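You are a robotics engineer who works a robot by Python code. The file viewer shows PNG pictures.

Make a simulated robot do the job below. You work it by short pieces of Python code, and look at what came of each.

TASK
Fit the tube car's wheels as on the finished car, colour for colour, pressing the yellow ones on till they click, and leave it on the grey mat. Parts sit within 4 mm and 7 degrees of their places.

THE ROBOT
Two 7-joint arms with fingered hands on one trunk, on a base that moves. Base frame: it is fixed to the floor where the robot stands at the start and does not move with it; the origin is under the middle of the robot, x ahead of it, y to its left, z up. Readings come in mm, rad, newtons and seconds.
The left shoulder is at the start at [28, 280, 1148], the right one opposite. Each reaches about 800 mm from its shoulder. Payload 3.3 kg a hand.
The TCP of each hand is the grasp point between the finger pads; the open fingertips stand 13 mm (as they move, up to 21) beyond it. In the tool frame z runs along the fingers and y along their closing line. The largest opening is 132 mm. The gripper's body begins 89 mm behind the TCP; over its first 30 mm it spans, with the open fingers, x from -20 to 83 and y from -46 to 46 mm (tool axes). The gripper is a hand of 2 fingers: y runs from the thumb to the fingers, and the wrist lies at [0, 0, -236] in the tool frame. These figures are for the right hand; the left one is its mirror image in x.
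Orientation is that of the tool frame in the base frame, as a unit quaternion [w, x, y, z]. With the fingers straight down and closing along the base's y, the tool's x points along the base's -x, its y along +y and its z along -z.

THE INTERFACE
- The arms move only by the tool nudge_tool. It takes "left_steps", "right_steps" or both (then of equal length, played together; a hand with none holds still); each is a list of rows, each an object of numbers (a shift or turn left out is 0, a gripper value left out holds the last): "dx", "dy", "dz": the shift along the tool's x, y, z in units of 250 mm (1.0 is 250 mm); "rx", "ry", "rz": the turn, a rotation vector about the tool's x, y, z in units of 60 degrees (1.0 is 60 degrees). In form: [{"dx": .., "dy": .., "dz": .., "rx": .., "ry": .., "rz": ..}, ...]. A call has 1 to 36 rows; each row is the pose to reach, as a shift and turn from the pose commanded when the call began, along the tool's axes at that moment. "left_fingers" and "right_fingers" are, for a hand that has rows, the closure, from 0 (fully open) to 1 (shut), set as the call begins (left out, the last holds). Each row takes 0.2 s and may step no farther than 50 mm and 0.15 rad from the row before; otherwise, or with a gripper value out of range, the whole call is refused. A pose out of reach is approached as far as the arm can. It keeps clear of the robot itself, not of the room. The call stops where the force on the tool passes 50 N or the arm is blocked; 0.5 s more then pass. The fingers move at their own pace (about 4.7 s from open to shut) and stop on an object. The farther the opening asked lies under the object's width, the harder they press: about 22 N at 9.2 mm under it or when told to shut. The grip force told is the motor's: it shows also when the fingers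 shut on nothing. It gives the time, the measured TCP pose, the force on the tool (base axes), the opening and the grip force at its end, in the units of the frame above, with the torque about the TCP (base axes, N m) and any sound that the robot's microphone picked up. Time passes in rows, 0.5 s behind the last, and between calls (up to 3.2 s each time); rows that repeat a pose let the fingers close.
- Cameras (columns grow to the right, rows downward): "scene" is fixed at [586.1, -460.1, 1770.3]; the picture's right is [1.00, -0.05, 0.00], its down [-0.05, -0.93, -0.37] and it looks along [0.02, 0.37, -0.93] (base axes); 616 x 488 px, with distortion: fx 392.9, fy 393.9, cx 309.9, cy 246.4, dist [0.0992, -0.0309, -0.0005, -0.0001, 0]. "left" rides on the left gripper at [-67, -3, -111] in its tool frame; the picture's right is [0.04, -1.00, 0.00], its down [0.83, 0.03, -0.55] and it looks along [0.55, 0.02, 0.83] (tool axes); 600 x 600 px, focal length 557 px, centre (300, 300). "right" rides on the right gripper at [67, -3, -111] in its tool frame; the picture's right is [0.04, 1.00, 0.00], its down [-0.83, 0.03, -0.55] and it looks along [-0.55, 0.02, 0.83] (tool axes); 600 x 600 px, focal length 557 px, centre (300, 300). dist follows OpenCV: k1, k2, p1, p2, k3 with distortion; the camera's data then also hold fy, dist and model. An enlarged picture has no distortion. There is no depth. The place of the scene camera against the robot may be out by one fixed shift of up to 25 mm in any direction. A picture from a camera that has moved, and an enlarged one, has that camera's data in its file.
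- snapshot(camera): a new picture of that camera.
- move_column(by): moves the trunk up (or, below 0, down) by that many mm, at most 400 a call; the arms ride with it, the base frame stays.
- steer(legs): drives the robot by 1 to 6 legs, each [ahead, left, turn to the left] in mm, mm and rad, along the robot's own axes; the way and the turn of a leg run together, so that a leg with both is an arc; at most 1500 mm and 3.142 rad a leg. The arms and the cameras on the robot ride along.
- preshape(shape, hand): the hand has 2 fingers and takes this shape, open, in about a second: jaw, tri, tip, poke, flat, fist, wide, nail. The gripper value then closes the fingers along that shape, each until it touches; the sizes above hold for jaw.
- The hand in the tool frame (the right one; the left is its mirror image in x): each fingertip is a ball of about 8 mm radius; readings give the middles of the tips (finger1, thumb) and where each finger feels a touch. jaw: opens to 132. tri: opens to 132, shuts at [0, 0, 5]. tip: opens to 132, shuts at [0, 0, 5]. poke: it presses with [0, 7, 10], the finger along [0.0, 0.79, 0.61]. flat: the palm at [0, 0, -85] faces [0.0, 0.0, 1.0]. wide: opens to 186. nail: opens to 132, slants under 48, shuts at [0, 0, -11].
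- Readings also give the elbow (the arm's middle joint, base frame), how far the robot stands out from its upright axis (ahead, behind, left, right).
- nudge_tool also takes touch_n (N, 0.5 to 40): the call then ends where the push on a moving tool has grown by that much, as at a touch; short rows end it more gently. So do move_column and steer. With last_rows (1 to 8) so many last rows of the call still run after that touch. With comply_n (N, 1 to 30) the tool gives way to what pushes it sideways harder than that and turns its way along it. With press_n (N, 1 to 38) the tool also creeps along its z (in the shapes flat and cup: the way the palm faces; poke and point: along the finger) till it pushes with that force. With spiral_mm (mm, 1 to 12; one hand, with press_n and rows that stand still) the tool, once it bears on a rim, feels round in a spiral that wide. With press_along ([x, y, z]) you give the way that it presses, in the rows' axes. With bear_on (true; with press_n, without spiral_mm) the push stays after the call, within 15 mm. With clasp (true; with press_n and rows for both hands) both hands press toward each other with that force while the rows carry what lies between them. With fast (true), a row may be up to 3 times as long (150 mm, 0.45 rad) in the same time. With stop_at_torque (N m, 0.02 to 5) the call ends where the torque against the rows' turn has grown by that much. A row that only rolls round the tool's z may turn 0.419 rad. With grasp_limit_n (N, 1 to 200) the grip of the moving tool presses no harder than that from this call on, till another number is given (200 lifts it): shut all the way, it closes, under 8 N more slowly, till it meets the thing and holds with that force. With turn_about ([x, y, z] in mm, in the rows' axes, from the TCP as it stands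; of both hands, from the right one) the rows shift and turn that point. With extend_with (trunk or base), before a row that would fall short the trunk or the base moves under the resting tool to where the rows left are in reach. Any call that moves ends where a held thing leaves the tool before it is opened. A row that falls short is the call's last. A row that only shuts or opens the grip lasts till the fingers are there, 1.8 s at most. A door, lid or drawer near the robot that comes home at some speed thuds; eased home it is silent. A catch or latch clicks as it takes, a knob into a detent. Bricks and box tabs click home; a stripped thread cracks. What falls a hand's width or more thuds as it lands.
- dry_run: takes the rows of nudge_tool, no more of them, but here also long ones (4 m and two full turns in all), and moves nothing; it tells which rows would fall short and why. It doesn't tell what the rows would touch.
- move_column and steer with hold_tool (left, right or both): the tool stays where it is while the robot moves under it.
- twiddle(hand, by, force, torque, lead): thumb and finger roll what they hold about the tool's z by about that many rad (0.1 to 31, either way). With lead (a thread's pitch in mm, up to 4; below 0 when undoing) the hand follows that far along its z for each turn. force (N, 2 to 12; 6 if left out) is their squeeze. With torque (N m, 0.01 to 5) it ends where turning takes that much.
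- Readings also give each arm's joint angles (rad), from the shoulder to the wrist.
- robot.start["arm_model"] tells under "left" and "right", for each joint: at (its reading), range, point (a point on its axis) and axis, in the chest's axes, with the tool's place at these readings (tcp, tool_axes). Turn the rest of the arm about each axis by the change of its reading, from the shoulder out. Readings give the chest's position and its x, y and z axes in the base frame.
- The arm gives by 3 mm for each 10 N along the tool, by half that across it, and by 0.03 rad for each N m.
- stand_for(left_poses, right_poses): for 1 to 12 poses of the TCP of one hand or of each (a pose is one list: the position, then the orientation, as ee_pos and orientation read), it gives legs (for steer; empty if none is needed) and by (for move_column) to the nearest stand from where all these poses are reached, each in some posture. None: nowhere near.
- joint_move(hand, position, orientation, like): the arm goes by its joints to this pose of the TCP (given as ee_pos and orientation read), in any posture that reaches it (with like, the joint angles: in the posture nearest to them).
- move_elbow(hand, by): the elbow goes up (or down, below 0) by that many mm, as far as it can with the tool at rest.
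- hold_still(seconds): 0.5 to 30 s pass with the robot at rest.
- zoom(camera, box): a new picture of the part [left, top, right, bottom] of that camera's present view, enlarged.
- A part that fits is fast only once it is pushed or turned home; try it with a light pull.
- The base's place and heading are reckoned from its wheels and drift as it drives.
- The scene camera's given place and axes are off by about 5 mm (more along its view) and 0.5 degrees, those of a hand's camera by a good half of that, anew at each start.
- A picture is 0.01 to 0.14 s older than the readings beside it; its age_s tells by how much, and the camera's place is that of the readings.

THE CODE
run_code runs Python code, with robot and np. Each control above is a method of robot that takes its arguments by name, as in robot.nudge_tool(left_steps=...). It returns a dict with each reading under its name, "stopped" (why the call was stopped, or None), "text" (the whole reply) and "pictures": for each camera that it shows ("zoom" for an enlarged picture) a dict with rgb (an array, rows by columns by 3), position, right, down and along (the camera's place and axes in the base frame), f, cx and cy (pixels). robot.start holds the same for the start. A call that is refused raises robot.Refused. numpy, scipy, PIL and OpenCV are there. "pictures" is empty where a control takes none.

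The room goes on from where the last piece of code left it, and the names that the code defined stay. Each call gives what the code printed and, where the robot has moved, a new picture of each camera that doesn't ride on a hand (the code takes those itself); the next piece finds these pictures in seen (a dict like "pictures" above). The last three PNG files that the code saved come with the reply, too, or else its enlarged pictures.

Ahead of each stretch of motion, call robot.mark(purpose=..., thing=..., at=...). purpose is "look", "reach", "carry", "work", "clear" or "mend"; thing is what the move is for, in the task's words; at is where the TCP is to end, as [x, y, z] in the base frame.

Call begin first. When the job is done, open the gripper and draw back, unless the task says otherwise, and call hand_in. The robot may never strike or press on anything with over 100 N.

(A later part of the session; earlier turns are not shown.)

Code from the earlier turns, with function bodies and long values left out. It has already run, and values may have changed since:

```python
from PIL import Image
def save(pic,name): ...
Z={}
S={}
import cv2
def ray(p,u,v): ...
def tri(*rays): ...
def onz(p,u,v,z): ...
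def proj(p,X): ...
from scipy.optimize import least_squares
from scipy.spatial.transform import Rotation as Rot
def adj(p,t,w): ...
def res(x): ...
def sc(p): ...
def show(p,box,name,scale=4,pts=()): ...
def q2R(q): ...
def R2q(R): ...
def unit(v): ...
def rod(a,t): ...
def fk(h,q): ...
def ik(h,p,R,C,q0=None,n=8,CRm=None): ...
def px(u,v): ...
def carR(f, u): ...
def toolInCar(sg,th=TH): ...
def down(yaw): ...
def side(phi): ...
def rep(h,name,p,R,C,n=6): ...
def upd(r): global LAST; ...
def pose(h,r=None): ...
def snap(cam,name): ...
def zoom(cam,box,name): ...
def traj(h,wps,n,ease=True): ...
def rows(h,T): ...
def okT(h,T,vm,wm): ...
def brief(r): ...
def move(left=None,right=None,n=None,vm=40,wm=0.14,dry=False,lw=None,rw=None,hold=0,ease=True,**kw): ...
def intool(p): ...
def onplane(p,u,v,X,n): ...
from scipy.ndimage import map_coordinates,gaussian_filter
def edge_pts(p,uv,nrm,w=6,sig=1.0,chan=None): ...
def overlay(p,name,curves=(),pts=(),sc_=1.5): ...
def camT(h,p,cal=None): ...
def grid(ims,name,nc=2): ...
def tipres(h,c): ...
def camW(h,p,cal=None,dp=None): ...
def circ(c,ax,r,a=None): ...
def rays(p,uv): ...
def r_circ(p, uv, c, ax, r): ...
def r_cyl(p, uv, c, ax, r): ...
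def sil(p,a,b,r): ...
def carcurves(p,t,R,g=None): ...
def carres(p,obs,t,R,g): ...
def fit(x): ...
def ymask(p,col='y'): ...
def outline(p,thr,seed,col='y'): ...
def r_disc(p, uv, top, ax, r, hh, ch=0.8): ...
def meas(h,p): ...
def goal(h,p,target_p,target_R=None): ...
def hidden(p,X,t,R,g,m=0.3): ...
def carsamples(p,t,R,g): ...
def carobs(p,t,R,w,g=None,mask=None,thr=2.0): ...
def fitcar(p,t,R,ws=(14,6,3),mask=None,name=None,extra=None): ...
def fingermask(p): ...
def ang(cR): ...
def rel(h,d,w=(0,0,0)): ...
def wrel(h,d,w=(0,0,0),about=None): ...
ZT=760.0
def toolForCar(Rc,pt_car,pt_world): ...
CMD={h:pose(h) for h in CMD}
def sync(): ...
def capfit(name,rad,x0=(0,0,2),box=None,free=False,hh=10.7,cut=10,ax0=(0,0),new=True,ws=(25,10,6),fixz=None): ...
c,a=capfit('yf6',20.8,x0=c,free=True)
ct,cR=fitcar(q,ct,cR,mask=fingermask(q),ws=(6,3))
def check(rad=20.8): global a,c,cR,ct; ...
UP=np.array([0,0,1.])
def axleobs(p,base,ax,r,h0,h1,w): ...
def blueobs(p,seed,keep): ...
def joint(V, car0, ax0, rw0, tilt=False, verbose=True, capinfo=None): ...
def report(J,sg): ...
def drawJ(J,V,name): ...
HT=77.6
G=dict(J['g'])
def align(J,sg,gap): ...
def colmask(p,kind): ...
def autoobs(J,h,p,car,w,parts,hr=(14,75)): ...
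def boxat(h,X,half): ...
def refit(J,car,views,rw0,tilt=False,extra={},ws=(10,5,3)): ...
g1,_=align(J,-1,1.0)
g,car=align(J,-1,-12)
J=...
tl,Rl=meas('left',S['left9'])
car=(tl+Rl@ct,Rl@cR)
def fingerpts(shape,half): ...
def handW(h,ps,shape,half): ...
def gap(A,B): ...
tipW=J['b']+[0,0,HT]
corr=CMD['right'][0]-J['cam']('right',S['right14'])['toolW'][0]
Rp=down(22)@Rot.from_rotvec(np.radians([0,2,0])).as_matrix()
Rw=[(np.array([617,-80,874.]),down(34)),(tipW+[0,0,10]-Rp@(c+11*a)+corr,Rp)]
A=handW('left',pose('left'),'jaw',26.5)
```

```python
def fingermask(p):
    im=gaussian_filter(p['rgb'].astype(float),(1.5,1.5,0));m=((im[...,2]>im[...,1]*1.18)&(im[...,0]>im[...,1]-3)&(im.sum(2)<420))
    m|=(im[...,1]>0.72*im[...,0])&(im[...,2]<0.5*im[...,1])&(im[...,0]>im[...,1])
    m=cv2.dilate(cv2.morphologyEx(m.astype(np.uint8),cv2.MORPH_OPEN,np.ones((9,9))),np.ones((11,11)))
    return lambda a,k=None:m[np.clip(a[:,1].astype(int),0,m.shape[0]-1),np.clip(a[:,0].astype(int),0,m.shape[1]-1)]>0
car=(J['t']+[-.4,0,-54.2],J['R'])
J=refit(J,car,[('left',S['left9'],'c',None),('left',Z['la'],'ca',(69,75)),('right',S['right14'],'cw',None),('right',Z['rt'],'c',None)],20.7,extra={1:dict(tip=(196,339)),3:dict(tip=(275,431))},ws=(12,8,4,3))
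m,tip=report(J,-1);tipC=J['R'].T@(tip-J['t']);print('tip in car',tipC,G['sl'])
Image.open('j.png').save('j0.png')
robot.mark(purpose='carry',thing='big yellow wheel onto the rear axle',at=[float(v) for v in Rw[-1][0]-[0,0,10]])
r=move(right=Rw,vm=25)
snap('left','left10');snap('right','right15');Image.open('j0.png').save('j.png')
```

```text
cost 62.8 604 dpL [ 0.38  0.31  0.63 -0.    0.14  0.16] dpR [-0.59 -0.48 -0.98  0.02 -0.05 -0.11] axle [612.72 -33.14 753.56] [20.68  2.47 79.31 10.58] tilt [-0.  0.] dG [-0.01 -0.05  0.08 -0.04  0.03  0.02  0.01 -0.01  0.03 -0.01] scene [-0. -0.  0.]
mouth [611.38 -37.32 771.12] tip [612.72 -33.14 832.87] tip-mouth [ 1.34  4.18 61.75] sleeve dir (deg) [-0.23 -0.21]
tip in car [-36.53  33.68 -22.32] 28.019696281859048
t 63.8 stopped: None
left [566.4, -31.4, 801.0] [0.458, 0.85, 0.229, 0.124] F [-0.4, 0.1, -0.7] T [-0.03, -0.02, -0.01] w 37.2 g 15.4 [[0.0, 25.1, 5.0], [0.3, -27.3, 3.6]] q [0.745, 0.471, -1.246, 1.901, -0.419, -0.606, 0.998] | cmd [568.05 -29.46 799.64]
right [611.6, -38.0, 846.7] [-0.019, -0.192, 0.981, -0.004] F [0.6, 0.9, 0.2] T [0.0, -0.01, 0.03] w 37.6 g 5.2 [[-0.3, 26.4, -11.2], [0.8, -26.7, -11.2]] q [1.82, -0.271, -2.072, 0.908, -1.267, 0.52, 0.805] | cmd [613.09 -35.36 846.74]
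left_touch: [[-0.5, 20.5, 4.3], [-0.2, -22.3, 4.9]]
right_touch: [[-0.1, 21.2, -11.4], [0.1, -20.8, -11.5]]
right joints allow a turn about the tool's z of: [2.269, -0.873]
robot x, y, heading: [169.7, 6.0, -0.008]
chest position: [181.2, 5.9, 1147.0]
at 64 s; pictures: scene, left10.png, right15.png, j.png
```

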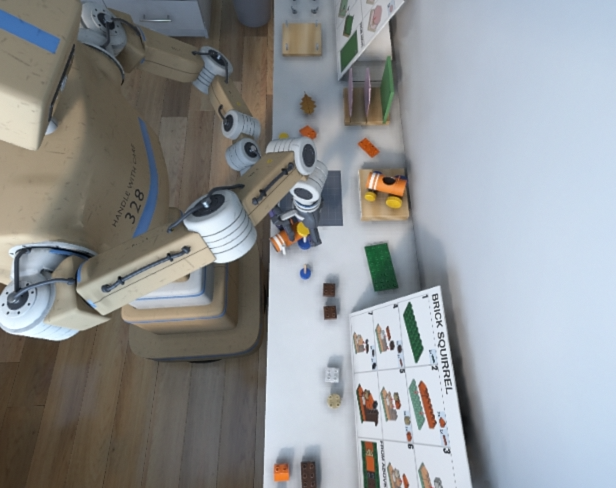

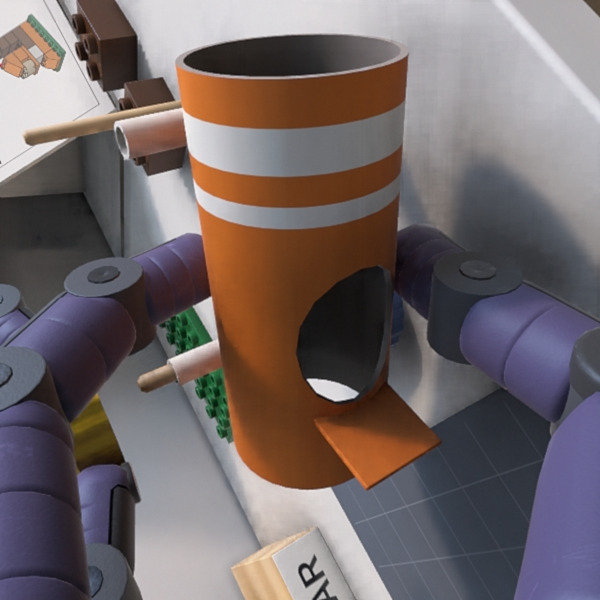

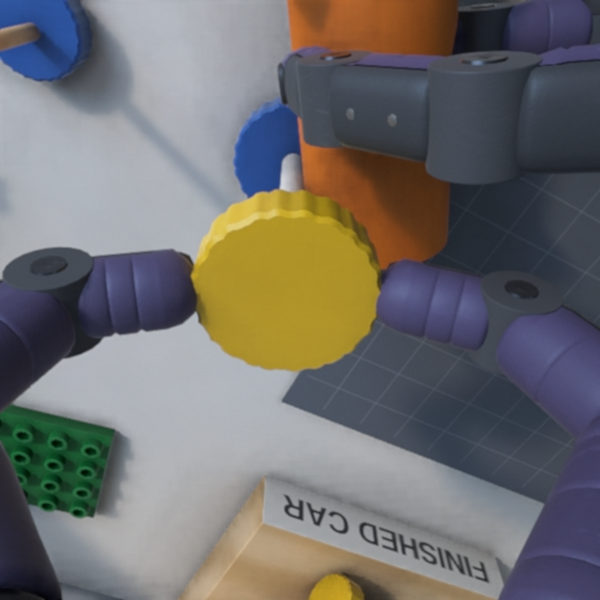

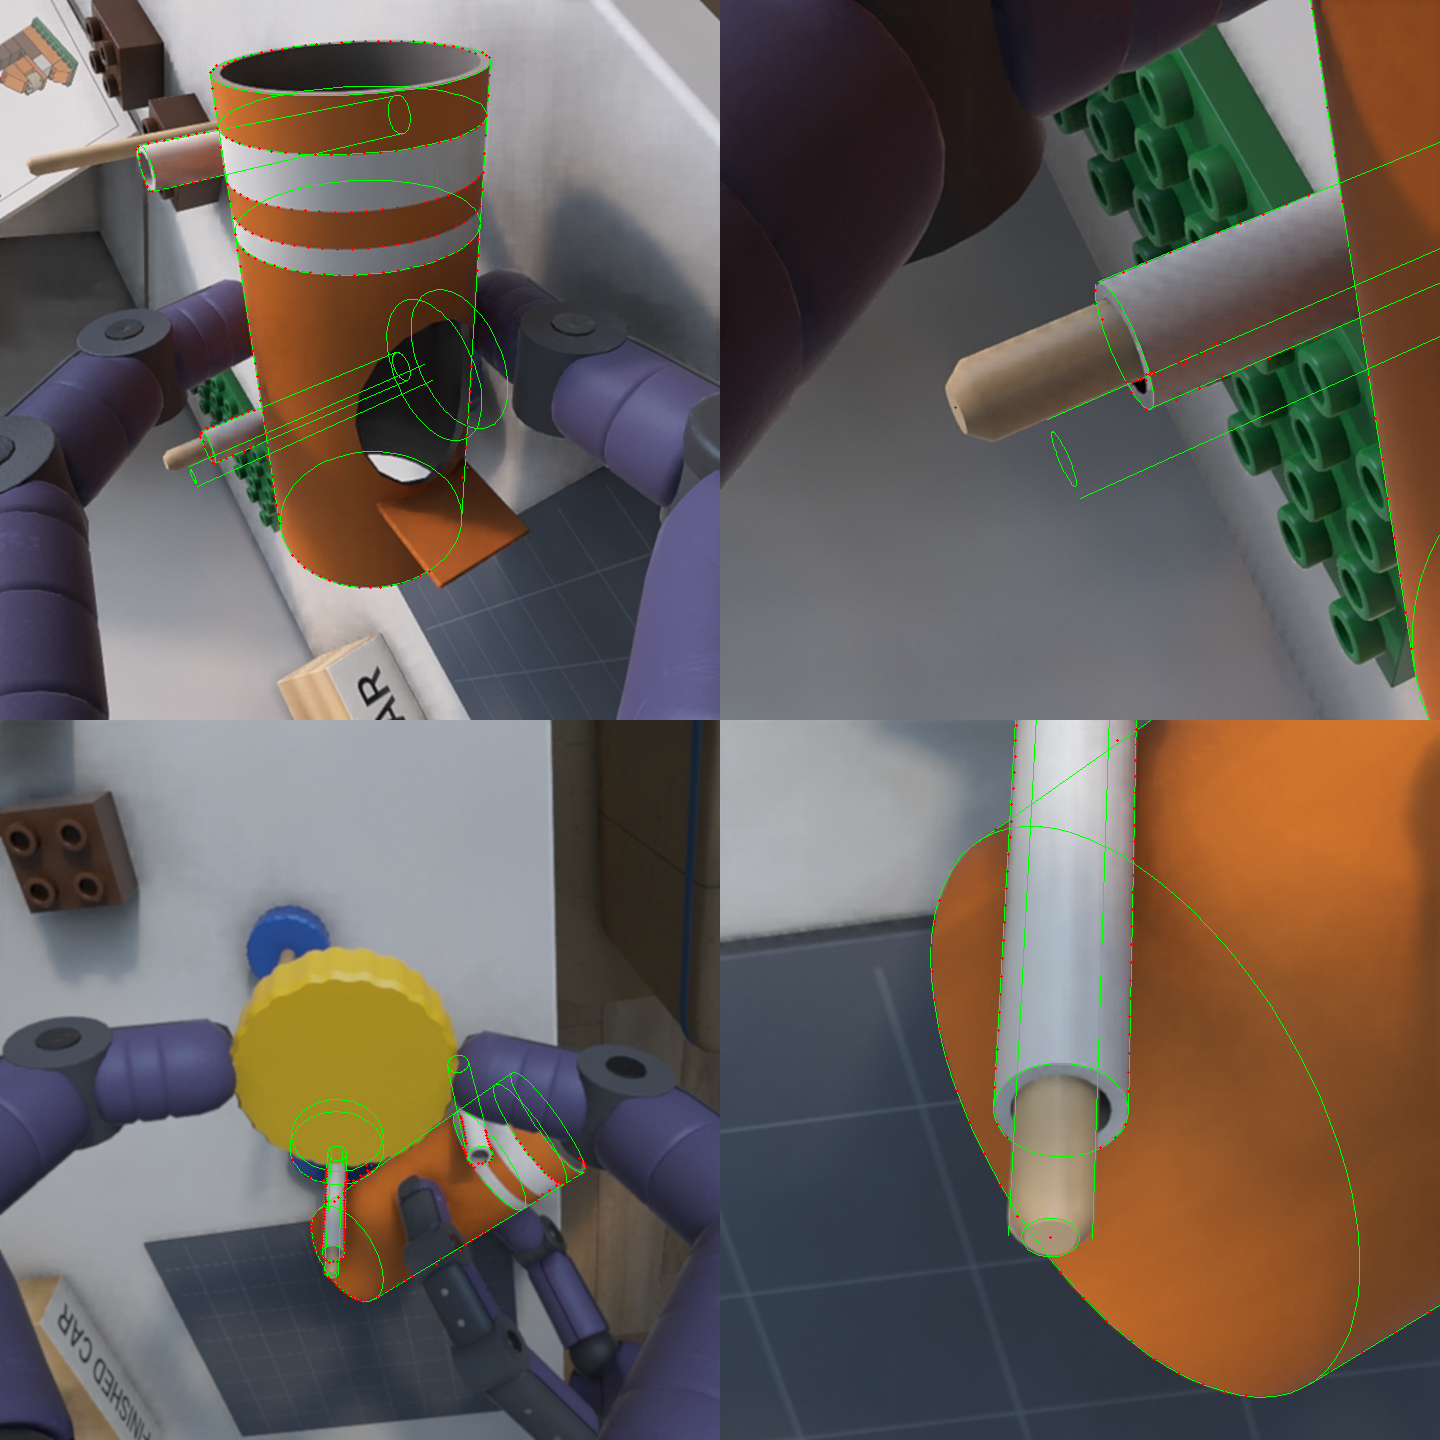

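```python
tip,e=tri(ray(J['cam']('left',Z['la']),196,339),ray(J['cam']('right',Z['rt']),275,431));tipC=J['R'].T@(tip-J['t']);print(tip,e,'tip in car',tipC,G)
Jold=J
zoom('left',[50,330,230,510],'lb');zoom('right',[180,60,480,360],'rc');zoom('scene',[268,208,328,256],'sb')
```

```text
[611.29 -38.11 837.24] [0.01036041846180802, 0.010360418461652204] tip in car [-32.83  38.07 -25.9 ] {'R': np.float64(21.661483535243296), 'L': np.float64(49.9000108296795), 'wb': np.float64(32.87855757902233), 'su': np.float64(25.378848469047064), 'sl': np.float64(28.019696281859048), 'sr': np.float64(3.9963588961275245), 's1': np.float64(42.12279698773161), 's2': np.float64(33.908994105884005), 's3': np.float64(28.10345827387117), 's4': np.float64(23.889566576076923)}
at 64 s; pictures: zlb.png, zrc.png, zsb.png
```

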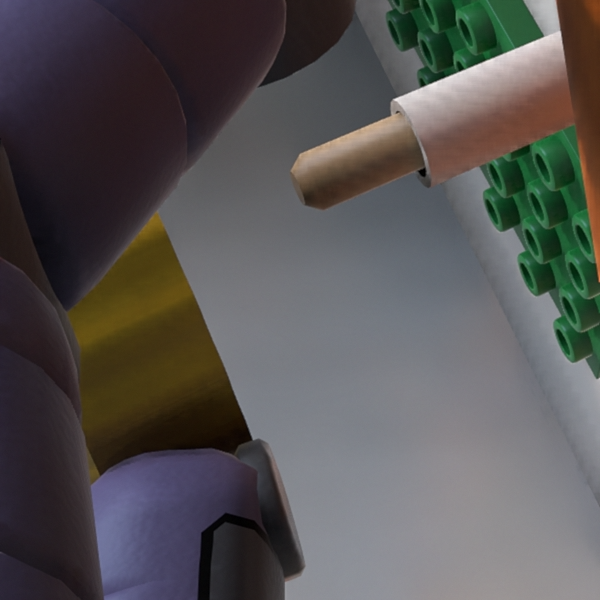

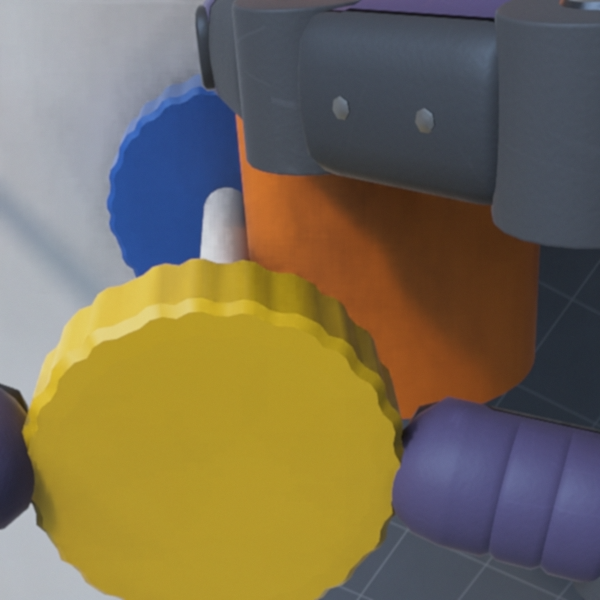

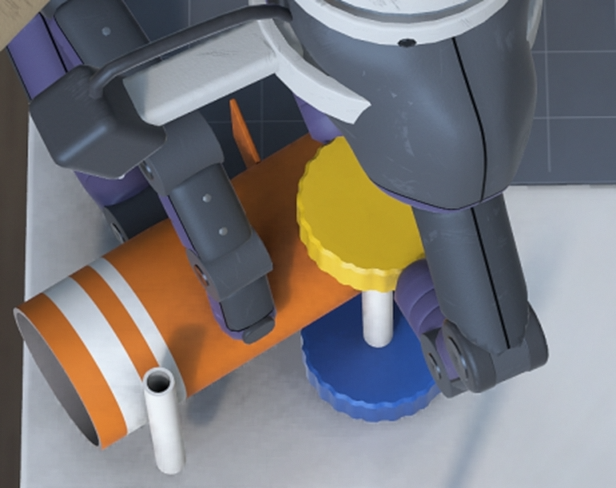

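```python
def colorpts(p,col,thr,step):
    if col=='y':
        im=gaussian_filter(p['rgb'].astype(float),(.7,.7,0));m=((ymask(p)>thr)&(im[...,1]>0.66*im[...,0])).astype(np.uint8)
    else: m=(ymask(p,'b')>thr).astype(np.uint8)
    m=cv2.morphologyEx(m,cv2.MORPH_OPEN,np.ones((3,3)))
    cs,_=cv2.findContours(m,cv2.RETR_EXTERNAL,cv2.CHAIN_APPROX_NONE);cs=[c_ for c_ in cs if len(c_)>60]
    if not cs: return np.zeros((0,2))
    P=np.concatenate([c_[:,0] for c_ in cs]).astype(float);T=np.concatenate([np.roll(c_[:,0],-4,0)-np.roll(c_[:,0],4,0) for c_ in cs]).astype(float)
    P,T=P[::step],T[::step];T/=np.linalg.norm(T,axis=1)[:,None]+1e-9
    e=edge_pts(p,P,np.c_[T[:,1],-T[:,0]],3,.7);return e[np.isfinite(e[:,0])][:,:2]
def joint2(views,car0,sg,cap0,capax0,rad,tipobs,tipC,ws=(14,8,4,3),name='j.png'):
    # x: dpL6 dpR6 scene6 car6 cap3 captilt2 rad hh base3 tipC3
    b0=car0[0]+car0[1]@[sg*G['wb'],-G['sl']-11.3,-G['su']]
    x=np.r_[np.zeros(12),joint2.sc,np.zeros(6),cap0,np.degrees(capax0[:2]),rad,11.0,b0,tipC]
    def cam(h,p,x):
        if h=='scene': return adj(sc(p),x[12:15],x[15:18]/57.3)
        d=x[:6] if h=='left' else x[6:12];return camW(h,p,dp=np.r_[d[:3],d[3:]/57.3])
    def un(x): return car0[0]+x[18:21],Rot.from_rotvec(x[21:24]/57.3).as_matrix()@car0[1],x[24:27],unit([x[27]/57.3,x[28]/57.3,-1]),x[29],x[30],x[31:34]
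    for w in ws:
        t,R,cp,ca,rd,hh,b=un(x);O=[]
        for h,p,parts in views:
            q=cam(h,p,x);o={}
            if 'c' in parts: o['car']={k:v for k,v in carobs(q,t,R,w,mask=fingermask(p)).items() if h=='left' or k not in('s2','s3','s4')}
            if 'y' in parts:
                e=colorpts(p,'y',.5,7);e=e[np.abs(r_disc(q,e,cp,ca,rd,hh))<w*1.5]
                if h=='right':
                    qt=camT(h,p)
                    for tp in p['tips']: e=e[np.linalg.norm(np.cross(np.array(tp)-qt['position'],rays(qt,e)),axis=1)>10]
                o['y']=e
            if 'w' in parts: e=colorpts(p,'b',.5,7);o['w']=e[np.abs(r_disc(q,e,b+11*UP,-UP,rd,11))<w*1.5]
            O.append({k:v for k,v in o.items() if len(v)})
        def f(x):
            t,R,cp,ca,rd,hh,b=un(x)
            r=[x[:3]/1.2,x[3:6]/.3,x[6:9]/1.5,x[9:12]/.3,x[12:15]/8,x[15:18]/.4,[(rd-rad)/.1,(hh-11)/.3],(x[34:37]-tipC)/.25,(R.T@(b-t)-[sg*G['wb'],-G['sl']-11.3,-G['su']])/.6];e=[]
            for i,((h,p,parts),o) in enumerate(zip(views,O)):
                q=cam(h,p,x);k=1/max(1,p['f']/1200) if h!='scene' else 1
                if 'car' in o: e.append(k*carres(q,o['car'],t,R,G))
                if 'y' in o: e.append(.6*k*r_disc(q,o['y'],cp,ca,rd,hh))
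                if 'w' in o: e.append(.6*k*r_disc(q,o['w'],b+11*UP,-UP,rd,11))
                if i in tipobs: r.append((proj(q,t+R@x[34:37])-tipobs[i])/1.)
            e=np.concatenate(e);fs=max(w/4,.7);e=np.sign(e)*fs*np.sqrt(np.log1p((e/fs)**2))
            return np.r_[np.concatenate(r),e]
        s=least_squares(f,x,max_nfev=25);x=s.x
    t,R,cp,ca,rd,hh,b=un(x);tip=t+R@x[34:37];hole=cp+hh*ca;joint2.sc=x[12:18]
    print('cost',round(s.cost,1),len(s.fun),'dpL',x[:6],'dpR',x[6:12],'sc',x[12:18],'rad,hh',x[29:31],'base',b,'tipC',x[34:37])
    print('tip',tip,'hole',hole,'tip-hole',tip-hole,'cap down-axis tilt',x[27:29],'sleeve dir',np.degrees(R[:2,1]))
    ims=[]
    for (h,p,parts),o in zip(views,O):
        q=cam(h,p,x);C=carcurves(q,t,R)+[proj(q,circ(cp+z*ca,ca,rd)) for z in(.8,hh-.8)]+[proj(q,circ(b+z*UP,UP,rd)) for z in(.8,10.2)]+[proj(q,circ(tip,UP,1.6))]
        ims.append(overlay(p,None,C,np.concatenate([np.zeros((0,2))]+[o[k] for k in 'yw' if k in o]+list(o.get('car',{}).values())),sc_=1))
    grid(ims,name,3)
    return dict(t=t,R=R,cp=cp,ca=ca,tip=tip,hole=hole,b=b,tipC=x[34:37],cam=lambda h,p:cam(h,p,x))
joint2.sc=np.zeros(6)
print(proj(sc(Z['sb']),J['t']+J['R']@[G['wb'],G['sl'],-G['su']]))
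X=J['t']+J['R']@[G['wb'],G['sl'],-G['su']];joint2.sc[:3]=X-onz(sc(Z['sb']),158,380,X[2]);print(joint2.sc)
tr,Rr=meas('right',S['right15'])
K=joint2([('left',S['left10'],'c'),('left',Z['lb'],'cy'),('right',S['right15'],'cyw'),('right',Z['rc'],'cyw'),('scene',Z['sb'],'cyw')],(J['t'],J['R']),-1,tr+Rr@c,Rr@a,20.7,{1:(298,187)},tipC)
```

```text
[171.62 375.26]
[3.45 1.11 0.   0.   0.   0.  ]
cost 119.6 892 dpL [ 0.22 -0.07  0.85  0.05  0.21  0.13] dpR [-0.22 -0.06 -1.41  0.14 -0.01  0.1 ] sc [-3.38  4.98  2.14 -0.23 -0.26 -0.35] rad,hh [20.6  10.88] base [611.28 -37.68 759.22] tipC [-32.9   37.77 -25.78]
tip [611.   -37.92 837.21] hole [611.83 -37.98 848.74] tip-hole [ -0.83   0.06 -11.53] cap down-axis tilt [-1.61 -0.67] sleeve dir [-0.28  0.01]
at 64 s; pictures: j.png
```

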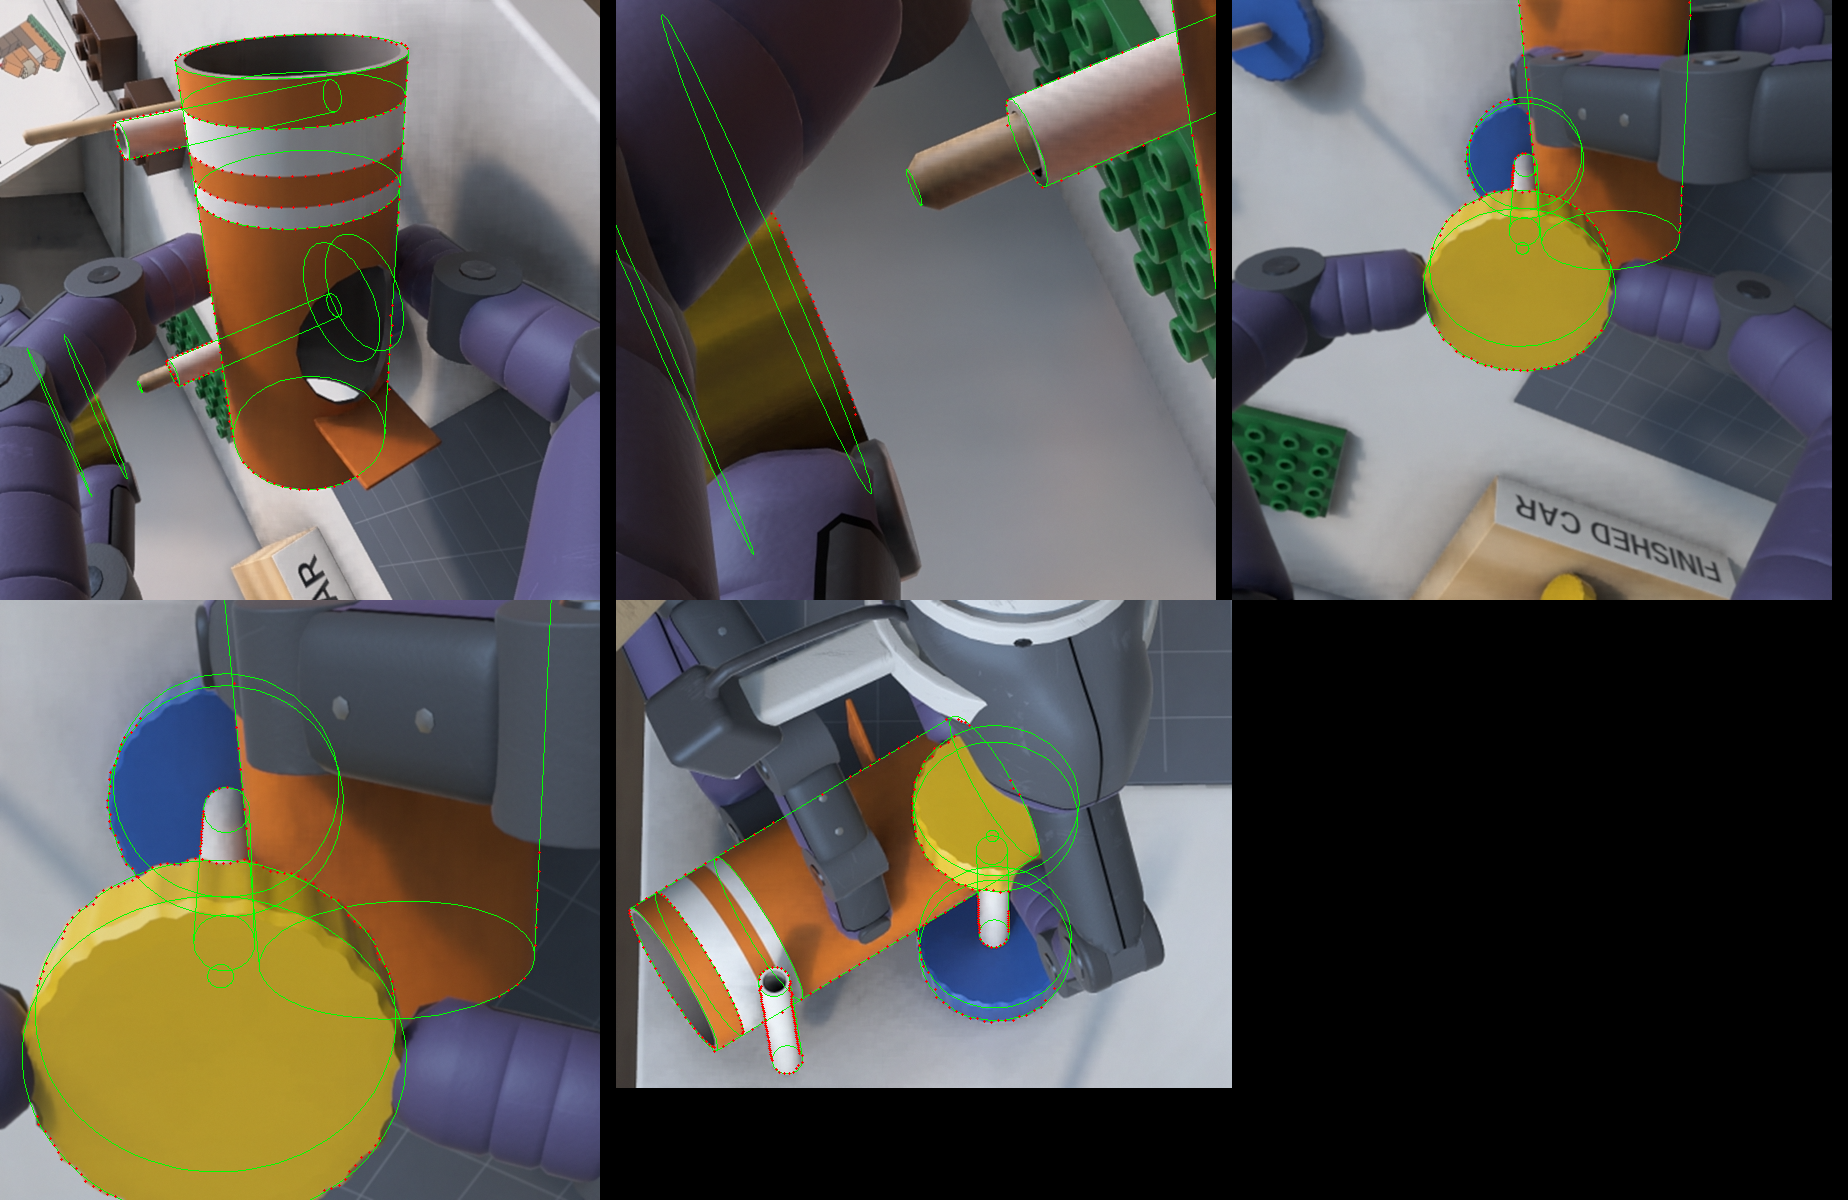

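```python
def capalign(K,gap,tilt=1.0):
    w=np.degrees(np.cross(K['ca'],-UP))*tilt;d=K['tip']+[0,0,gap]-K['hole'];return wrel('right',d,w,about=K['hole']),K['tip']+[0,0,gap+11]
g,cp=capalign(K,1.5)
r=move(right=[g],vm=5)
def capviews(lb,rc,sb):
    snap('left','left10');snap('right','right15');zoom('left',lb,'lb');zoom('right',rc,'rc');zoom('scene',sb,'sb')
    return [('left',S['left10'],'c'),('left',Z['lb'],'cy'),('right',S['right15'],'cyw'),('right',Z['rc'],'cyw'),('scene',Z['sb'],'cyw')]
BX=([50,330,230,510],[180,60,480,360],[268,208,328,256])
K=joint2(capviews(*BX),(K['t'],K['R']),-1,cp,-UP,20.65,{1:(298,187)},tipC,ws=(10,5,3))
```

```text
t 64.5 stopped: None
left [566.4, -31.4, 800.8] [0.457, 0.851, 0.228, 0.124] F [-0.1, 0.0, -0.3] T [0.01, 0.0, -0.01] w 37.2 g 15.0 [[0.0, 25.1, 5.0], [0.3, -27.3, 3.6]] q [0.745, 0.471, -1.246, 1.901, -0.419, -0.604, 0.998] | cmd [568.05 -29.46 799.64]
right [610.7, -38.4, 836.3] [-0.003, -0.192, 0.981, -0.003] F [-0.2, -0.9, -0.5] T [-0.01, -0.02, -0.03] w 37.6 g 4.2 [[-0.3, 26.4, -11.2], [0.8, -26.7, -11.2]] q [1.801, -0.229, -2.03, 0.997, -1.243, 0.424, 0.857] | cmd [612.31 -35.28 836.77]
left_touch: [[-0.1, 20.2, 4.7], [-0.7, -21.7, 3.4]]
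right_touch: [[-0.2, 20.9, -11.0], [0.0, -21.3, -11.4]]
right joints allow a turn about the tool's z of: [2.269, -1.571]
robot x, y, heading: [169.7, 6.0, -0.008]
chest position: [181.2, 5.7, 1147.0]
cost 123.4 866 dpL [ 0.29 -0.13  0.57  0.02  0.25  0.16] dpR [-0.32  0.04 -0.94  0.16  0.    0.07] sc [-3.71  4.56  1.75 -0.21 -0.28 -0.36] rad,hh [20.6  10.95] base [611.36 -37.77 758.87] tipC [-32.89  37.75 -25.79]
tip [611.07 -38.01 836.73] hole [610.7  -37.95 838.42] tip-hole [ 0.37 -0.06 -1.69] cap down-axis tilt [ 0.37 -0.31] sleeve dir [-0.26 -0.  ]
at 65 s; pictures: scene, zrc.png, zsb.png, j.png
```

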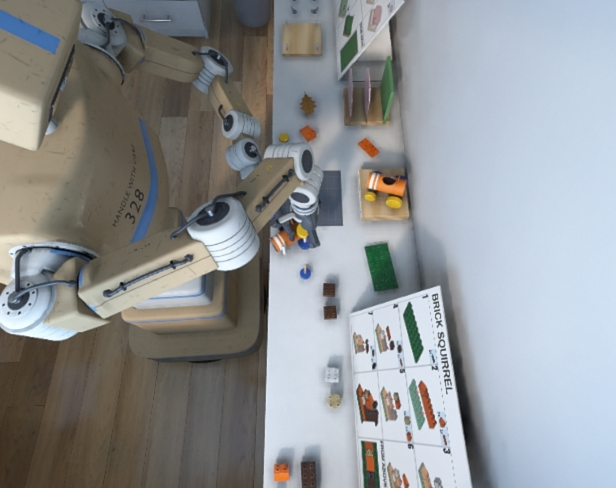

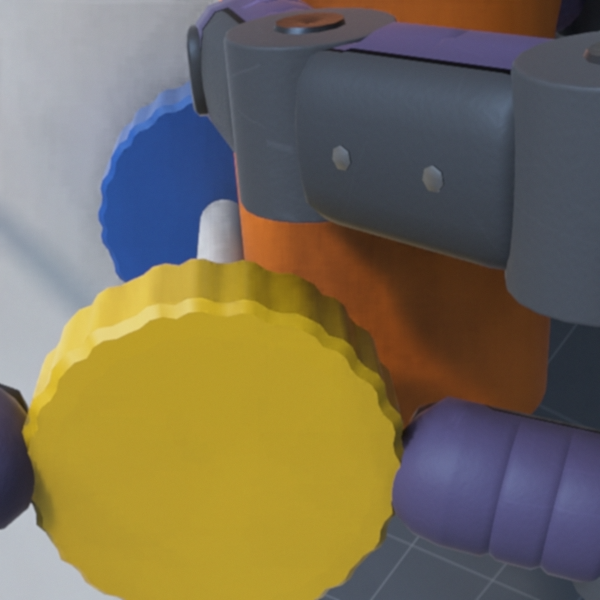

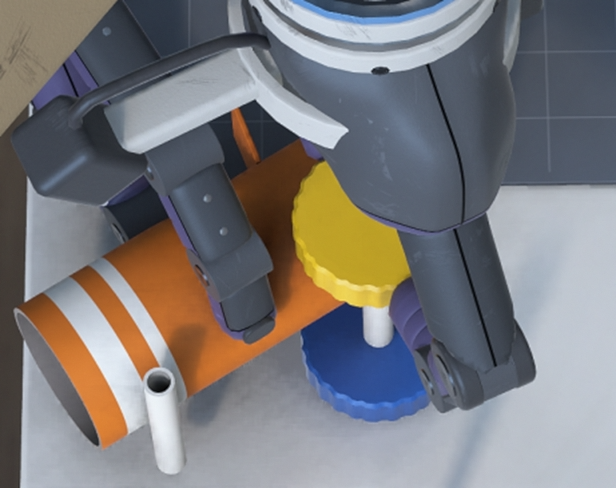

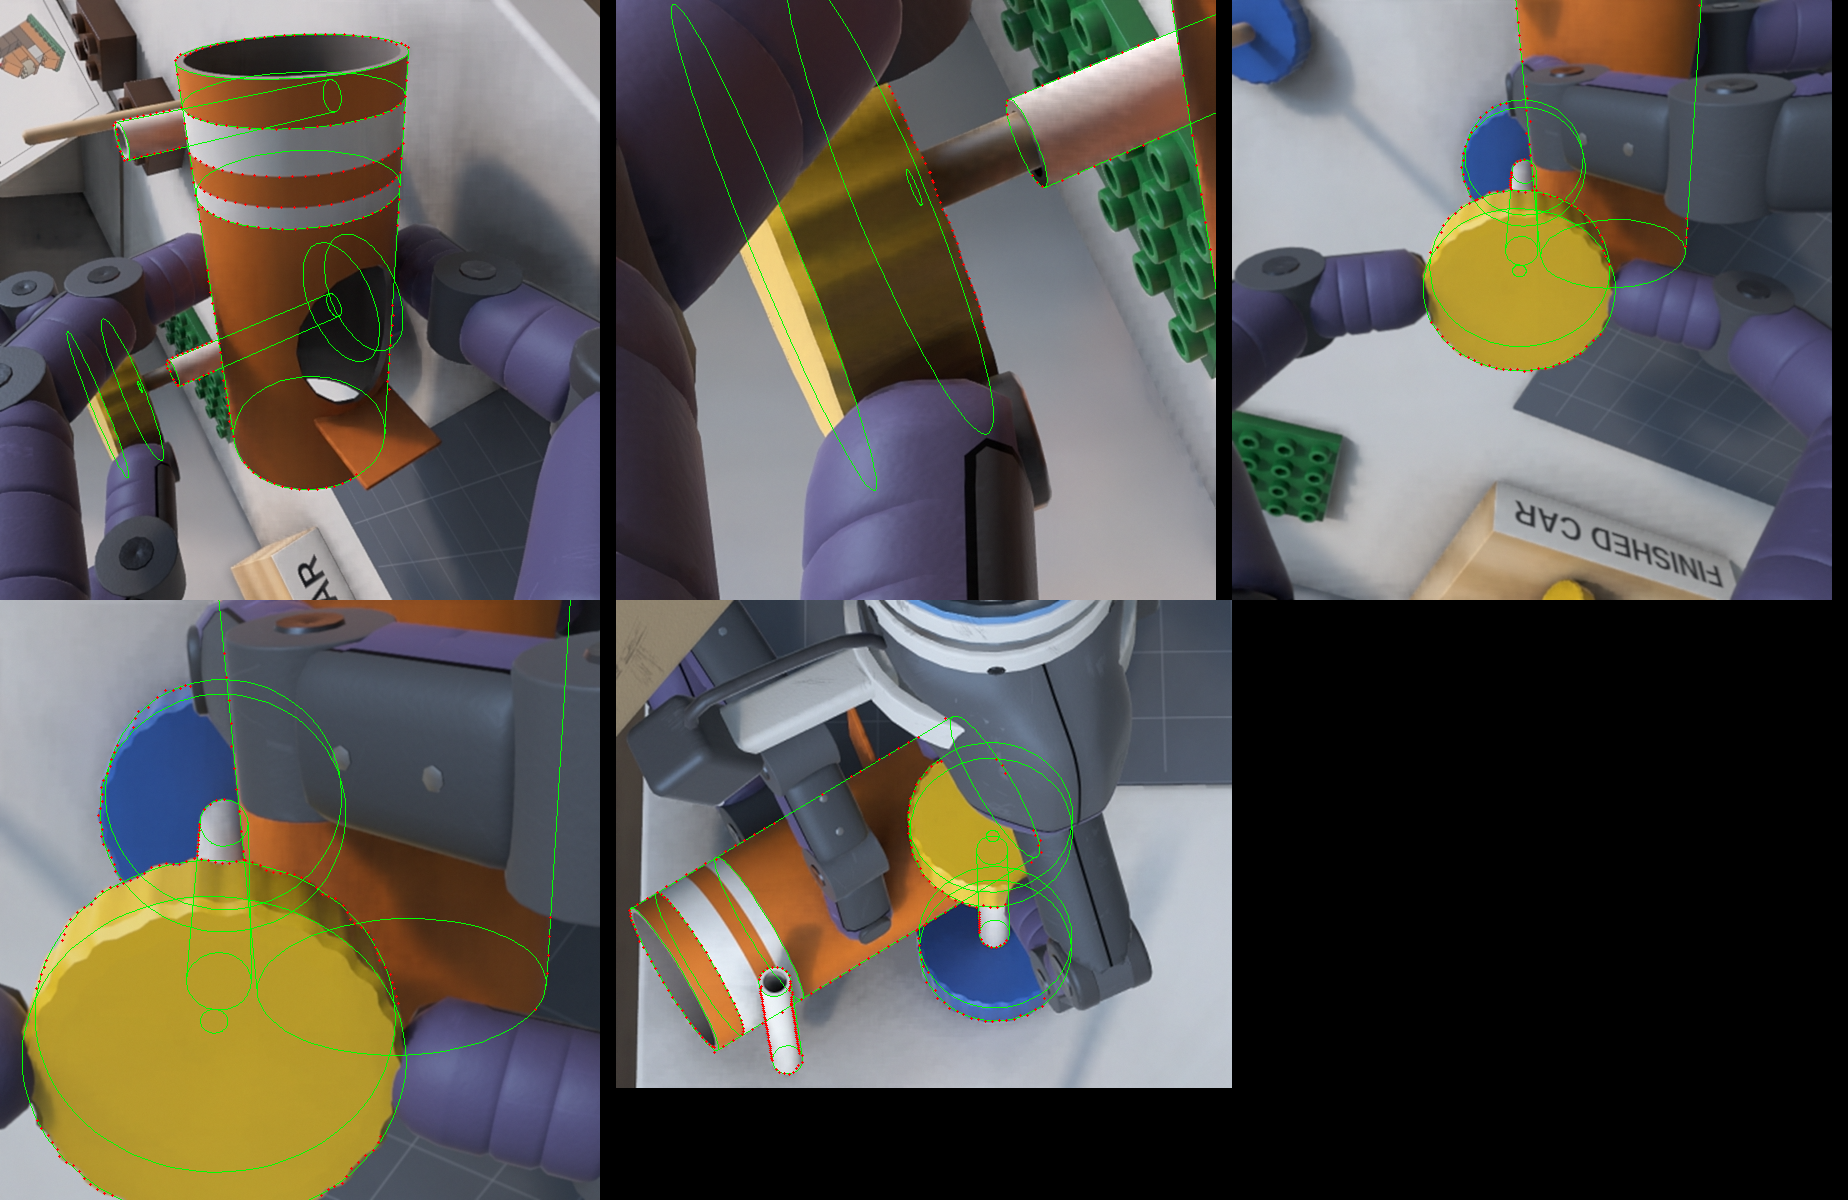

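```python
robot.mark(purpose='work',thing='big yellow wheel, press onto the rear axle',at=[611,-38,826])
T=[wrel('right',[.35,-.05,-z]) for z in (1.2,2.4,3.6,4.8,6,7.2,8.4,9.6,10.8)]
p0=pose('right')[0];c0=CMD['right'][0].copy()
r=upd(robot.nudge_tool(right_steps=rows('right',T),touch_n=3))
dz=pose('right')[0][2]-p0[2];CMD['right']=(c0+[.35,-.05,dz],T[-1][1]) if r['stopped'] else T[-1];brief(r);print(dz)
K=joint2(capviews(*BX),(K['t'],K['R']),-1,K['cp']+[.35,0,dz+.3],-UP,20.65,{1:(298,187)},tipC,ws=(10,5,3))
save(Z['lb'],'zlb.png')
```

```text
t 67.1 stopped: stopped in row 9 (right hand): the force on the tool changed by as much as was asked; the commanded pose now lies on the row's line, as far along as the tool got
left [566.4, -31.4, 800.9] [0.458, 0.85, 0.229, 0.125] F [-0.3, 0.2, -0.2] T [-0.02, 0.02, 0.03] w 37.2 g 15.1 [[0.0, 25.1, 5.0], [0.3, -27.3, 3.6]] q [0.745, 0.471, -1.246, 1.901, -0.419, -0.604, 0.998] | cmd [568.05 -29.46 799.64]
right [612.0, -37.6, 827.2] [-0.003, -0.192, 0.981, -0.002] F [-0.7, 0.0, 0.1] T [0.03, 0.02, 0.0] w 37.7 g 5.1 [[-0.3, 26.4, -11.2], [0.8, -26.7, -11.2]] q [1.778, -0.23, -2.04, 0.983, -1.23, 0.412, 0.852] | cmd [612.66 -35.33 827.67]
left_touch: [[-0.6, 20.1, 4.0], [-0.1, -22.2, 4.2]]
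right_touch: [[-0.5, 21.0, -11.0], [0.1, -21.2, -11.8]]
right joints allow a turn about the tool's z of: [2.269, -1.571]
robot x, y, heading: [169.7, 6.0, -0.008]
chest position: [181.2, 5.8, 1147.0]
heard: snap
stopped in row 9 (right hand): the force on the tool changed by as much as was asked; the commanded pose now lies on the row's line, as far along as the tool got
-9.099999999999909
cost 120.9 846 dpL [ 0.61  0.13  0.62 -0.03  0.2   0.12] dpR [-0.84 -0.36 -1.04  0.17  0.    0.1 ] sc [-3.18  4.59  2.21 -0.21 -0.29 -0.3 ] rad,hh [20.6 10.9] base [611.93 -37.67 758.9 ] tipC [-32.92  37.81 -25.77]
tip [611.41 -37.68 836.9 ] hole [611.63 -37.94 829.48] tip-hole [-0.22  0.26  7.42] cap down-axis tilt [ 0.69 -0.61] sleeve dir [-0.3   0.02]
at 67 s; pictures: scene, zsb.png, j.png, zlb.png
```

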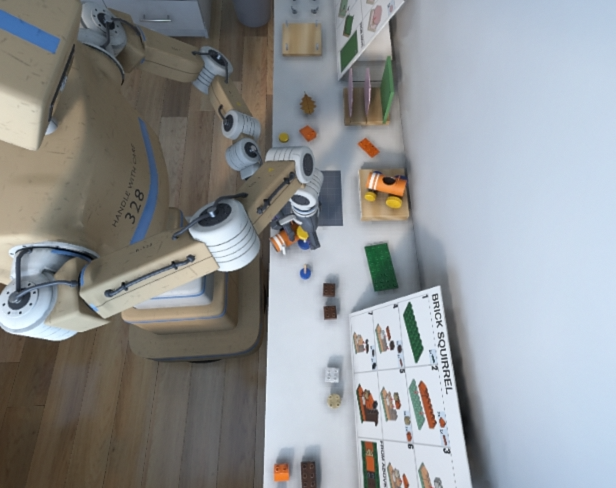

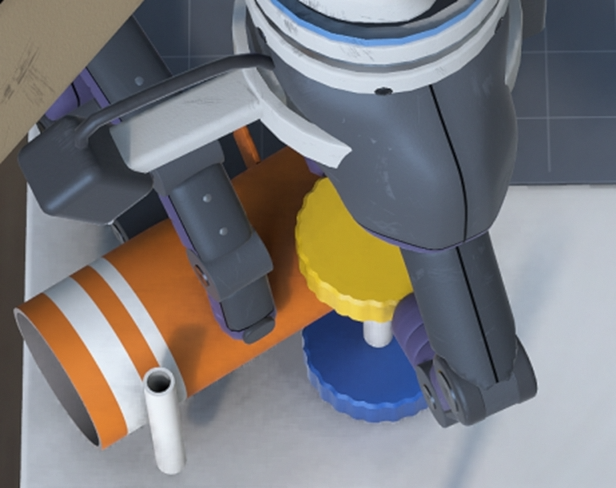

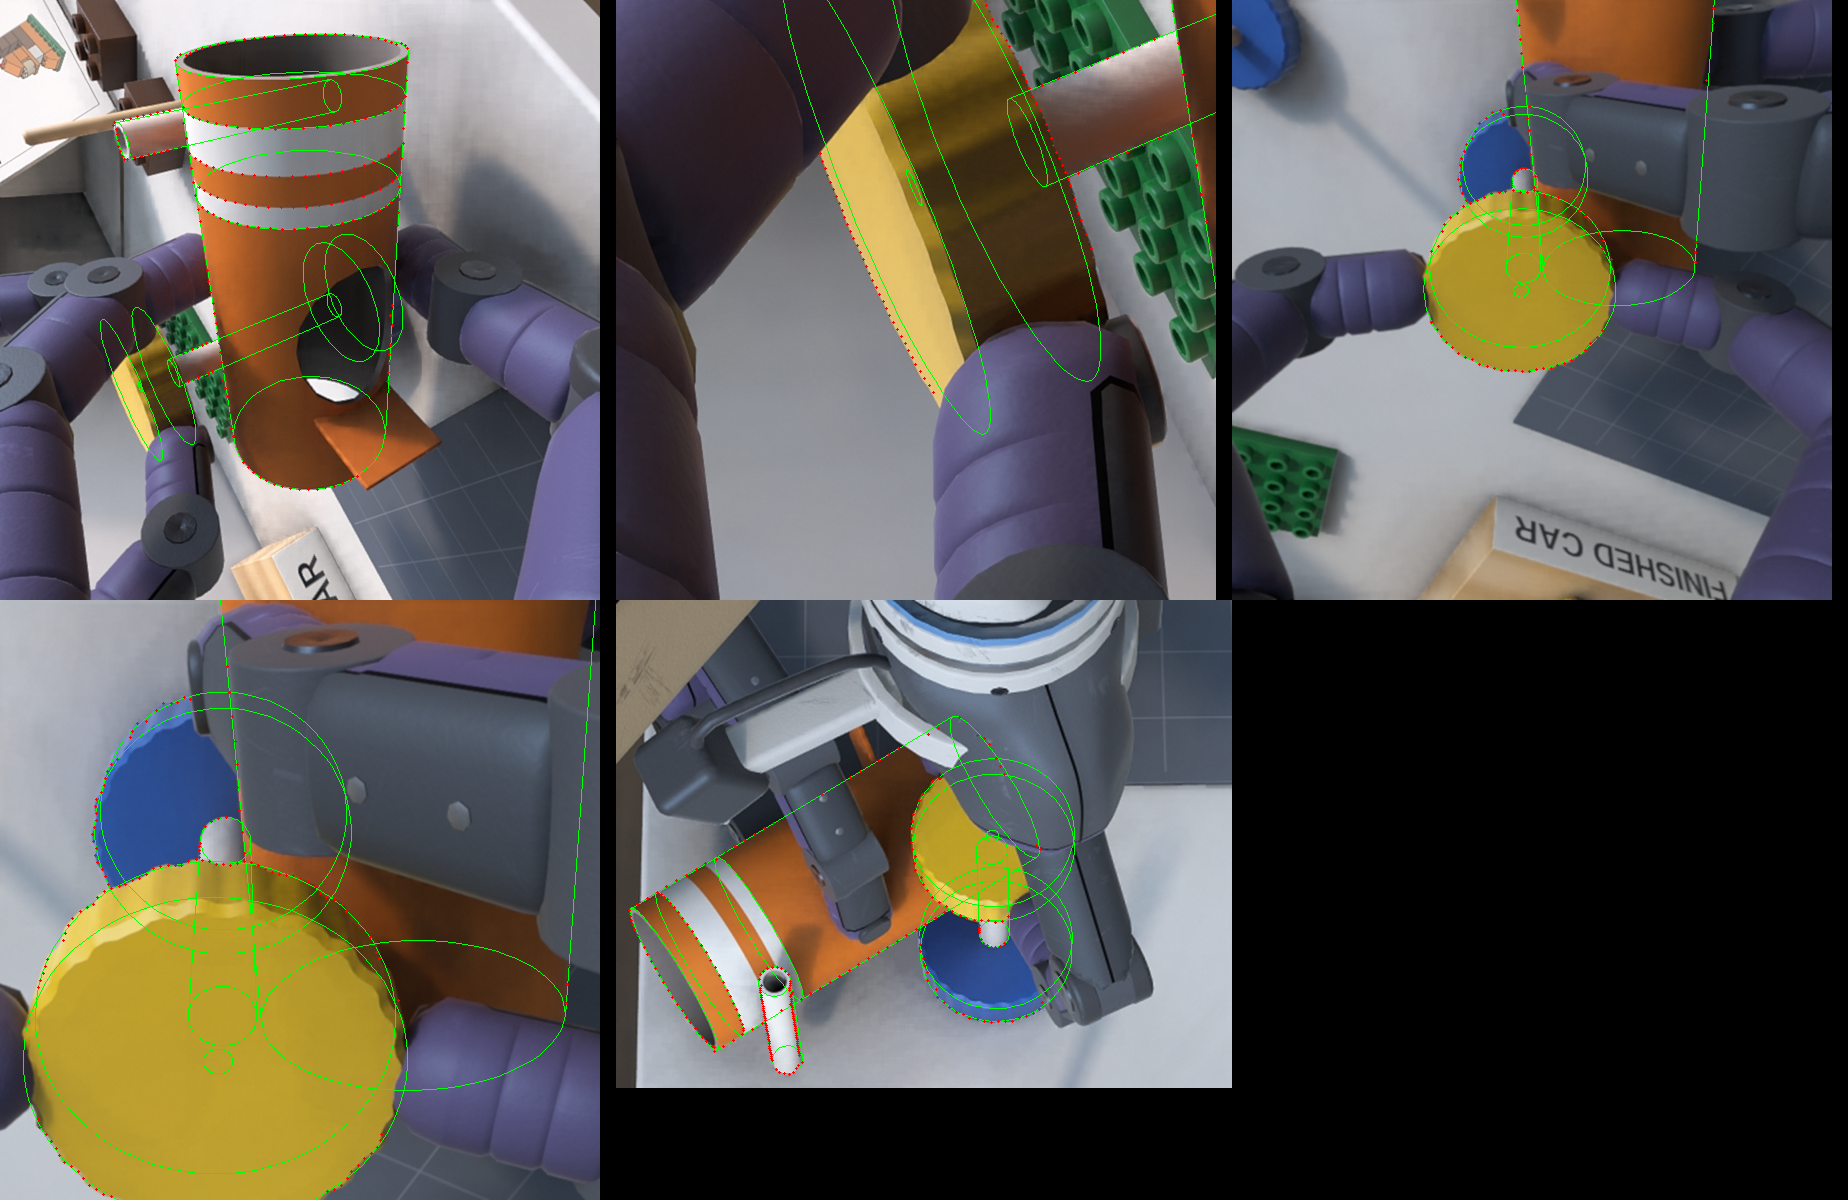

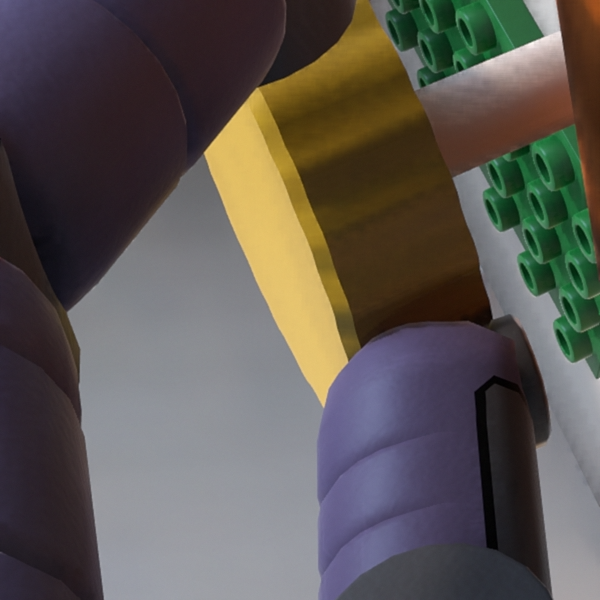

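```python
p0=pose('right')[0];c0=CMD['right'][0].copy()
r=move(right=[rel('right',[0,0,0])],n=1,hold=5,press_n=8)
dz=pose('right')[0][2]-p0[2];CMD['right']=(c0+[0,0,dz],CMD['right'][1]);print(dz)
K=joint2(capviews(*BX),(K['t'],K['R']),-1,K['cp']+[0,0,-.3],-UP,20.65,{1:(298,187)},tipC,ws=(10,5,3))
# finished car: axle width from the scene zoom
qf=sc(Z['fin']);ey=colorpts(qf,'y',.75,4);eb=colorpts(qf,'b',.5,4)
for nm,rad,pix in [('big',20.6,(386,393)),('small',15.1,(145,333))]:
    zc=ZT+30+rad+.3;o=onz(qf,*pix,zc);x=np.r_[o[:2],np.radians(74),81]
    for w in (15,8,4,2):
        def parts(x): d=np.array([np.cos(x[2]),np.sin(x[2]),0]);p=np.r_[x[:2],zc];return r_disc(qf,ey,p,d,rad,11),r_disc(qf,eb,p+d*x[3],-d,rad,11)
        ky,kb=[np.abs(v)<w for v in parts(x)]
        s=least_squares(lambda x:np.r_[parts(x)[0][ky],parts(x)[1][kb]],x,loss='cauchy');x=s.x
    print(nm,x[:2],np.degrees(x[2]),'overall width',x[3],ky.sum(),kb.sum())
print('ours',K['cp'][2]-K['b'][2])
```

```text
t 68.5 stopped: None
left [566.3, -31.4, 800.9] [0.458, 0.85, 0.229, 0.125] F [-0.7, 0.6, -0.2] T [0.02, -0.01, 0.01] w 37.2 g 14.6 [[0.0, 25.1, 5.0], [0.3, -27.3, 3.6]] q [0.745, 0.471, -1.246, 1.899, -0.419, -0.604, 0.998] | cmd [568.05 -29.46 799.64]
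right [613.6, -37.9, 824.1] [-0.003, -0.192, 0.981, -0.002] F [-0.8, -0.3, 7.2] T [0.01, -0.01, -0.03] w 38.7 g 5.0 [[-0.4, 27.9, -11.9], [0.4, -26.4, -11.2]] q [1.772, -0.232, -2.044, 0.977, -1.227, 0.408, 0.852] | cmd [613.6 -37.9 824.1]
left_mean force: [-0.11, 0.01, 0.05]
left_touch: [[0.1, 19.6, 4.2], [-0.5, -21.8, 3.3]]
right_mean force: [0.15, -0.55, 5.04]
right_touch: [[-0.2, 20.8, -12.4], [-0.4, -21.0, -11.8]]
right joints allow a turn about the tool's z of: [2.269, -1.571]
robot x, y, heading: [169.7, 6.0, -0.008]
chest position: [180.8, 5.3, 1147.7]
-3.1000000000000227
cost 119.4 852 dpL [ 0.81  0.06  0.5  -0.02  0.2   0.16] dpR [-1.17 -0.24 -0.86  0.16 -0.01  0.03] sc [-2.38  4.09  2.35 -0.19 -0.27 -0.29] rad,hh [20.6 10.9] base [612.29 -37.42 758.78] tipC [-32.91  37.82 -25.79]
tip [611.5  -37.77 836.79] hole [611.88 -37.79 829.29] tip-hole [-0.38  0.02  7.5 ] cap down-axis tilt [ 0.69 -0.36] sleeve dir [-0.27  0.03]
big [852.46  40.09] 70.7480768414992 overall width 80.25107747128625 64 22
small [791.9   64.55] 67.84851798502015 overall width 81.01026652215467 60 25
ours 81.40134362293702
at 69 s; pictures: scene, zrc.png, zsb.png, j.png
```

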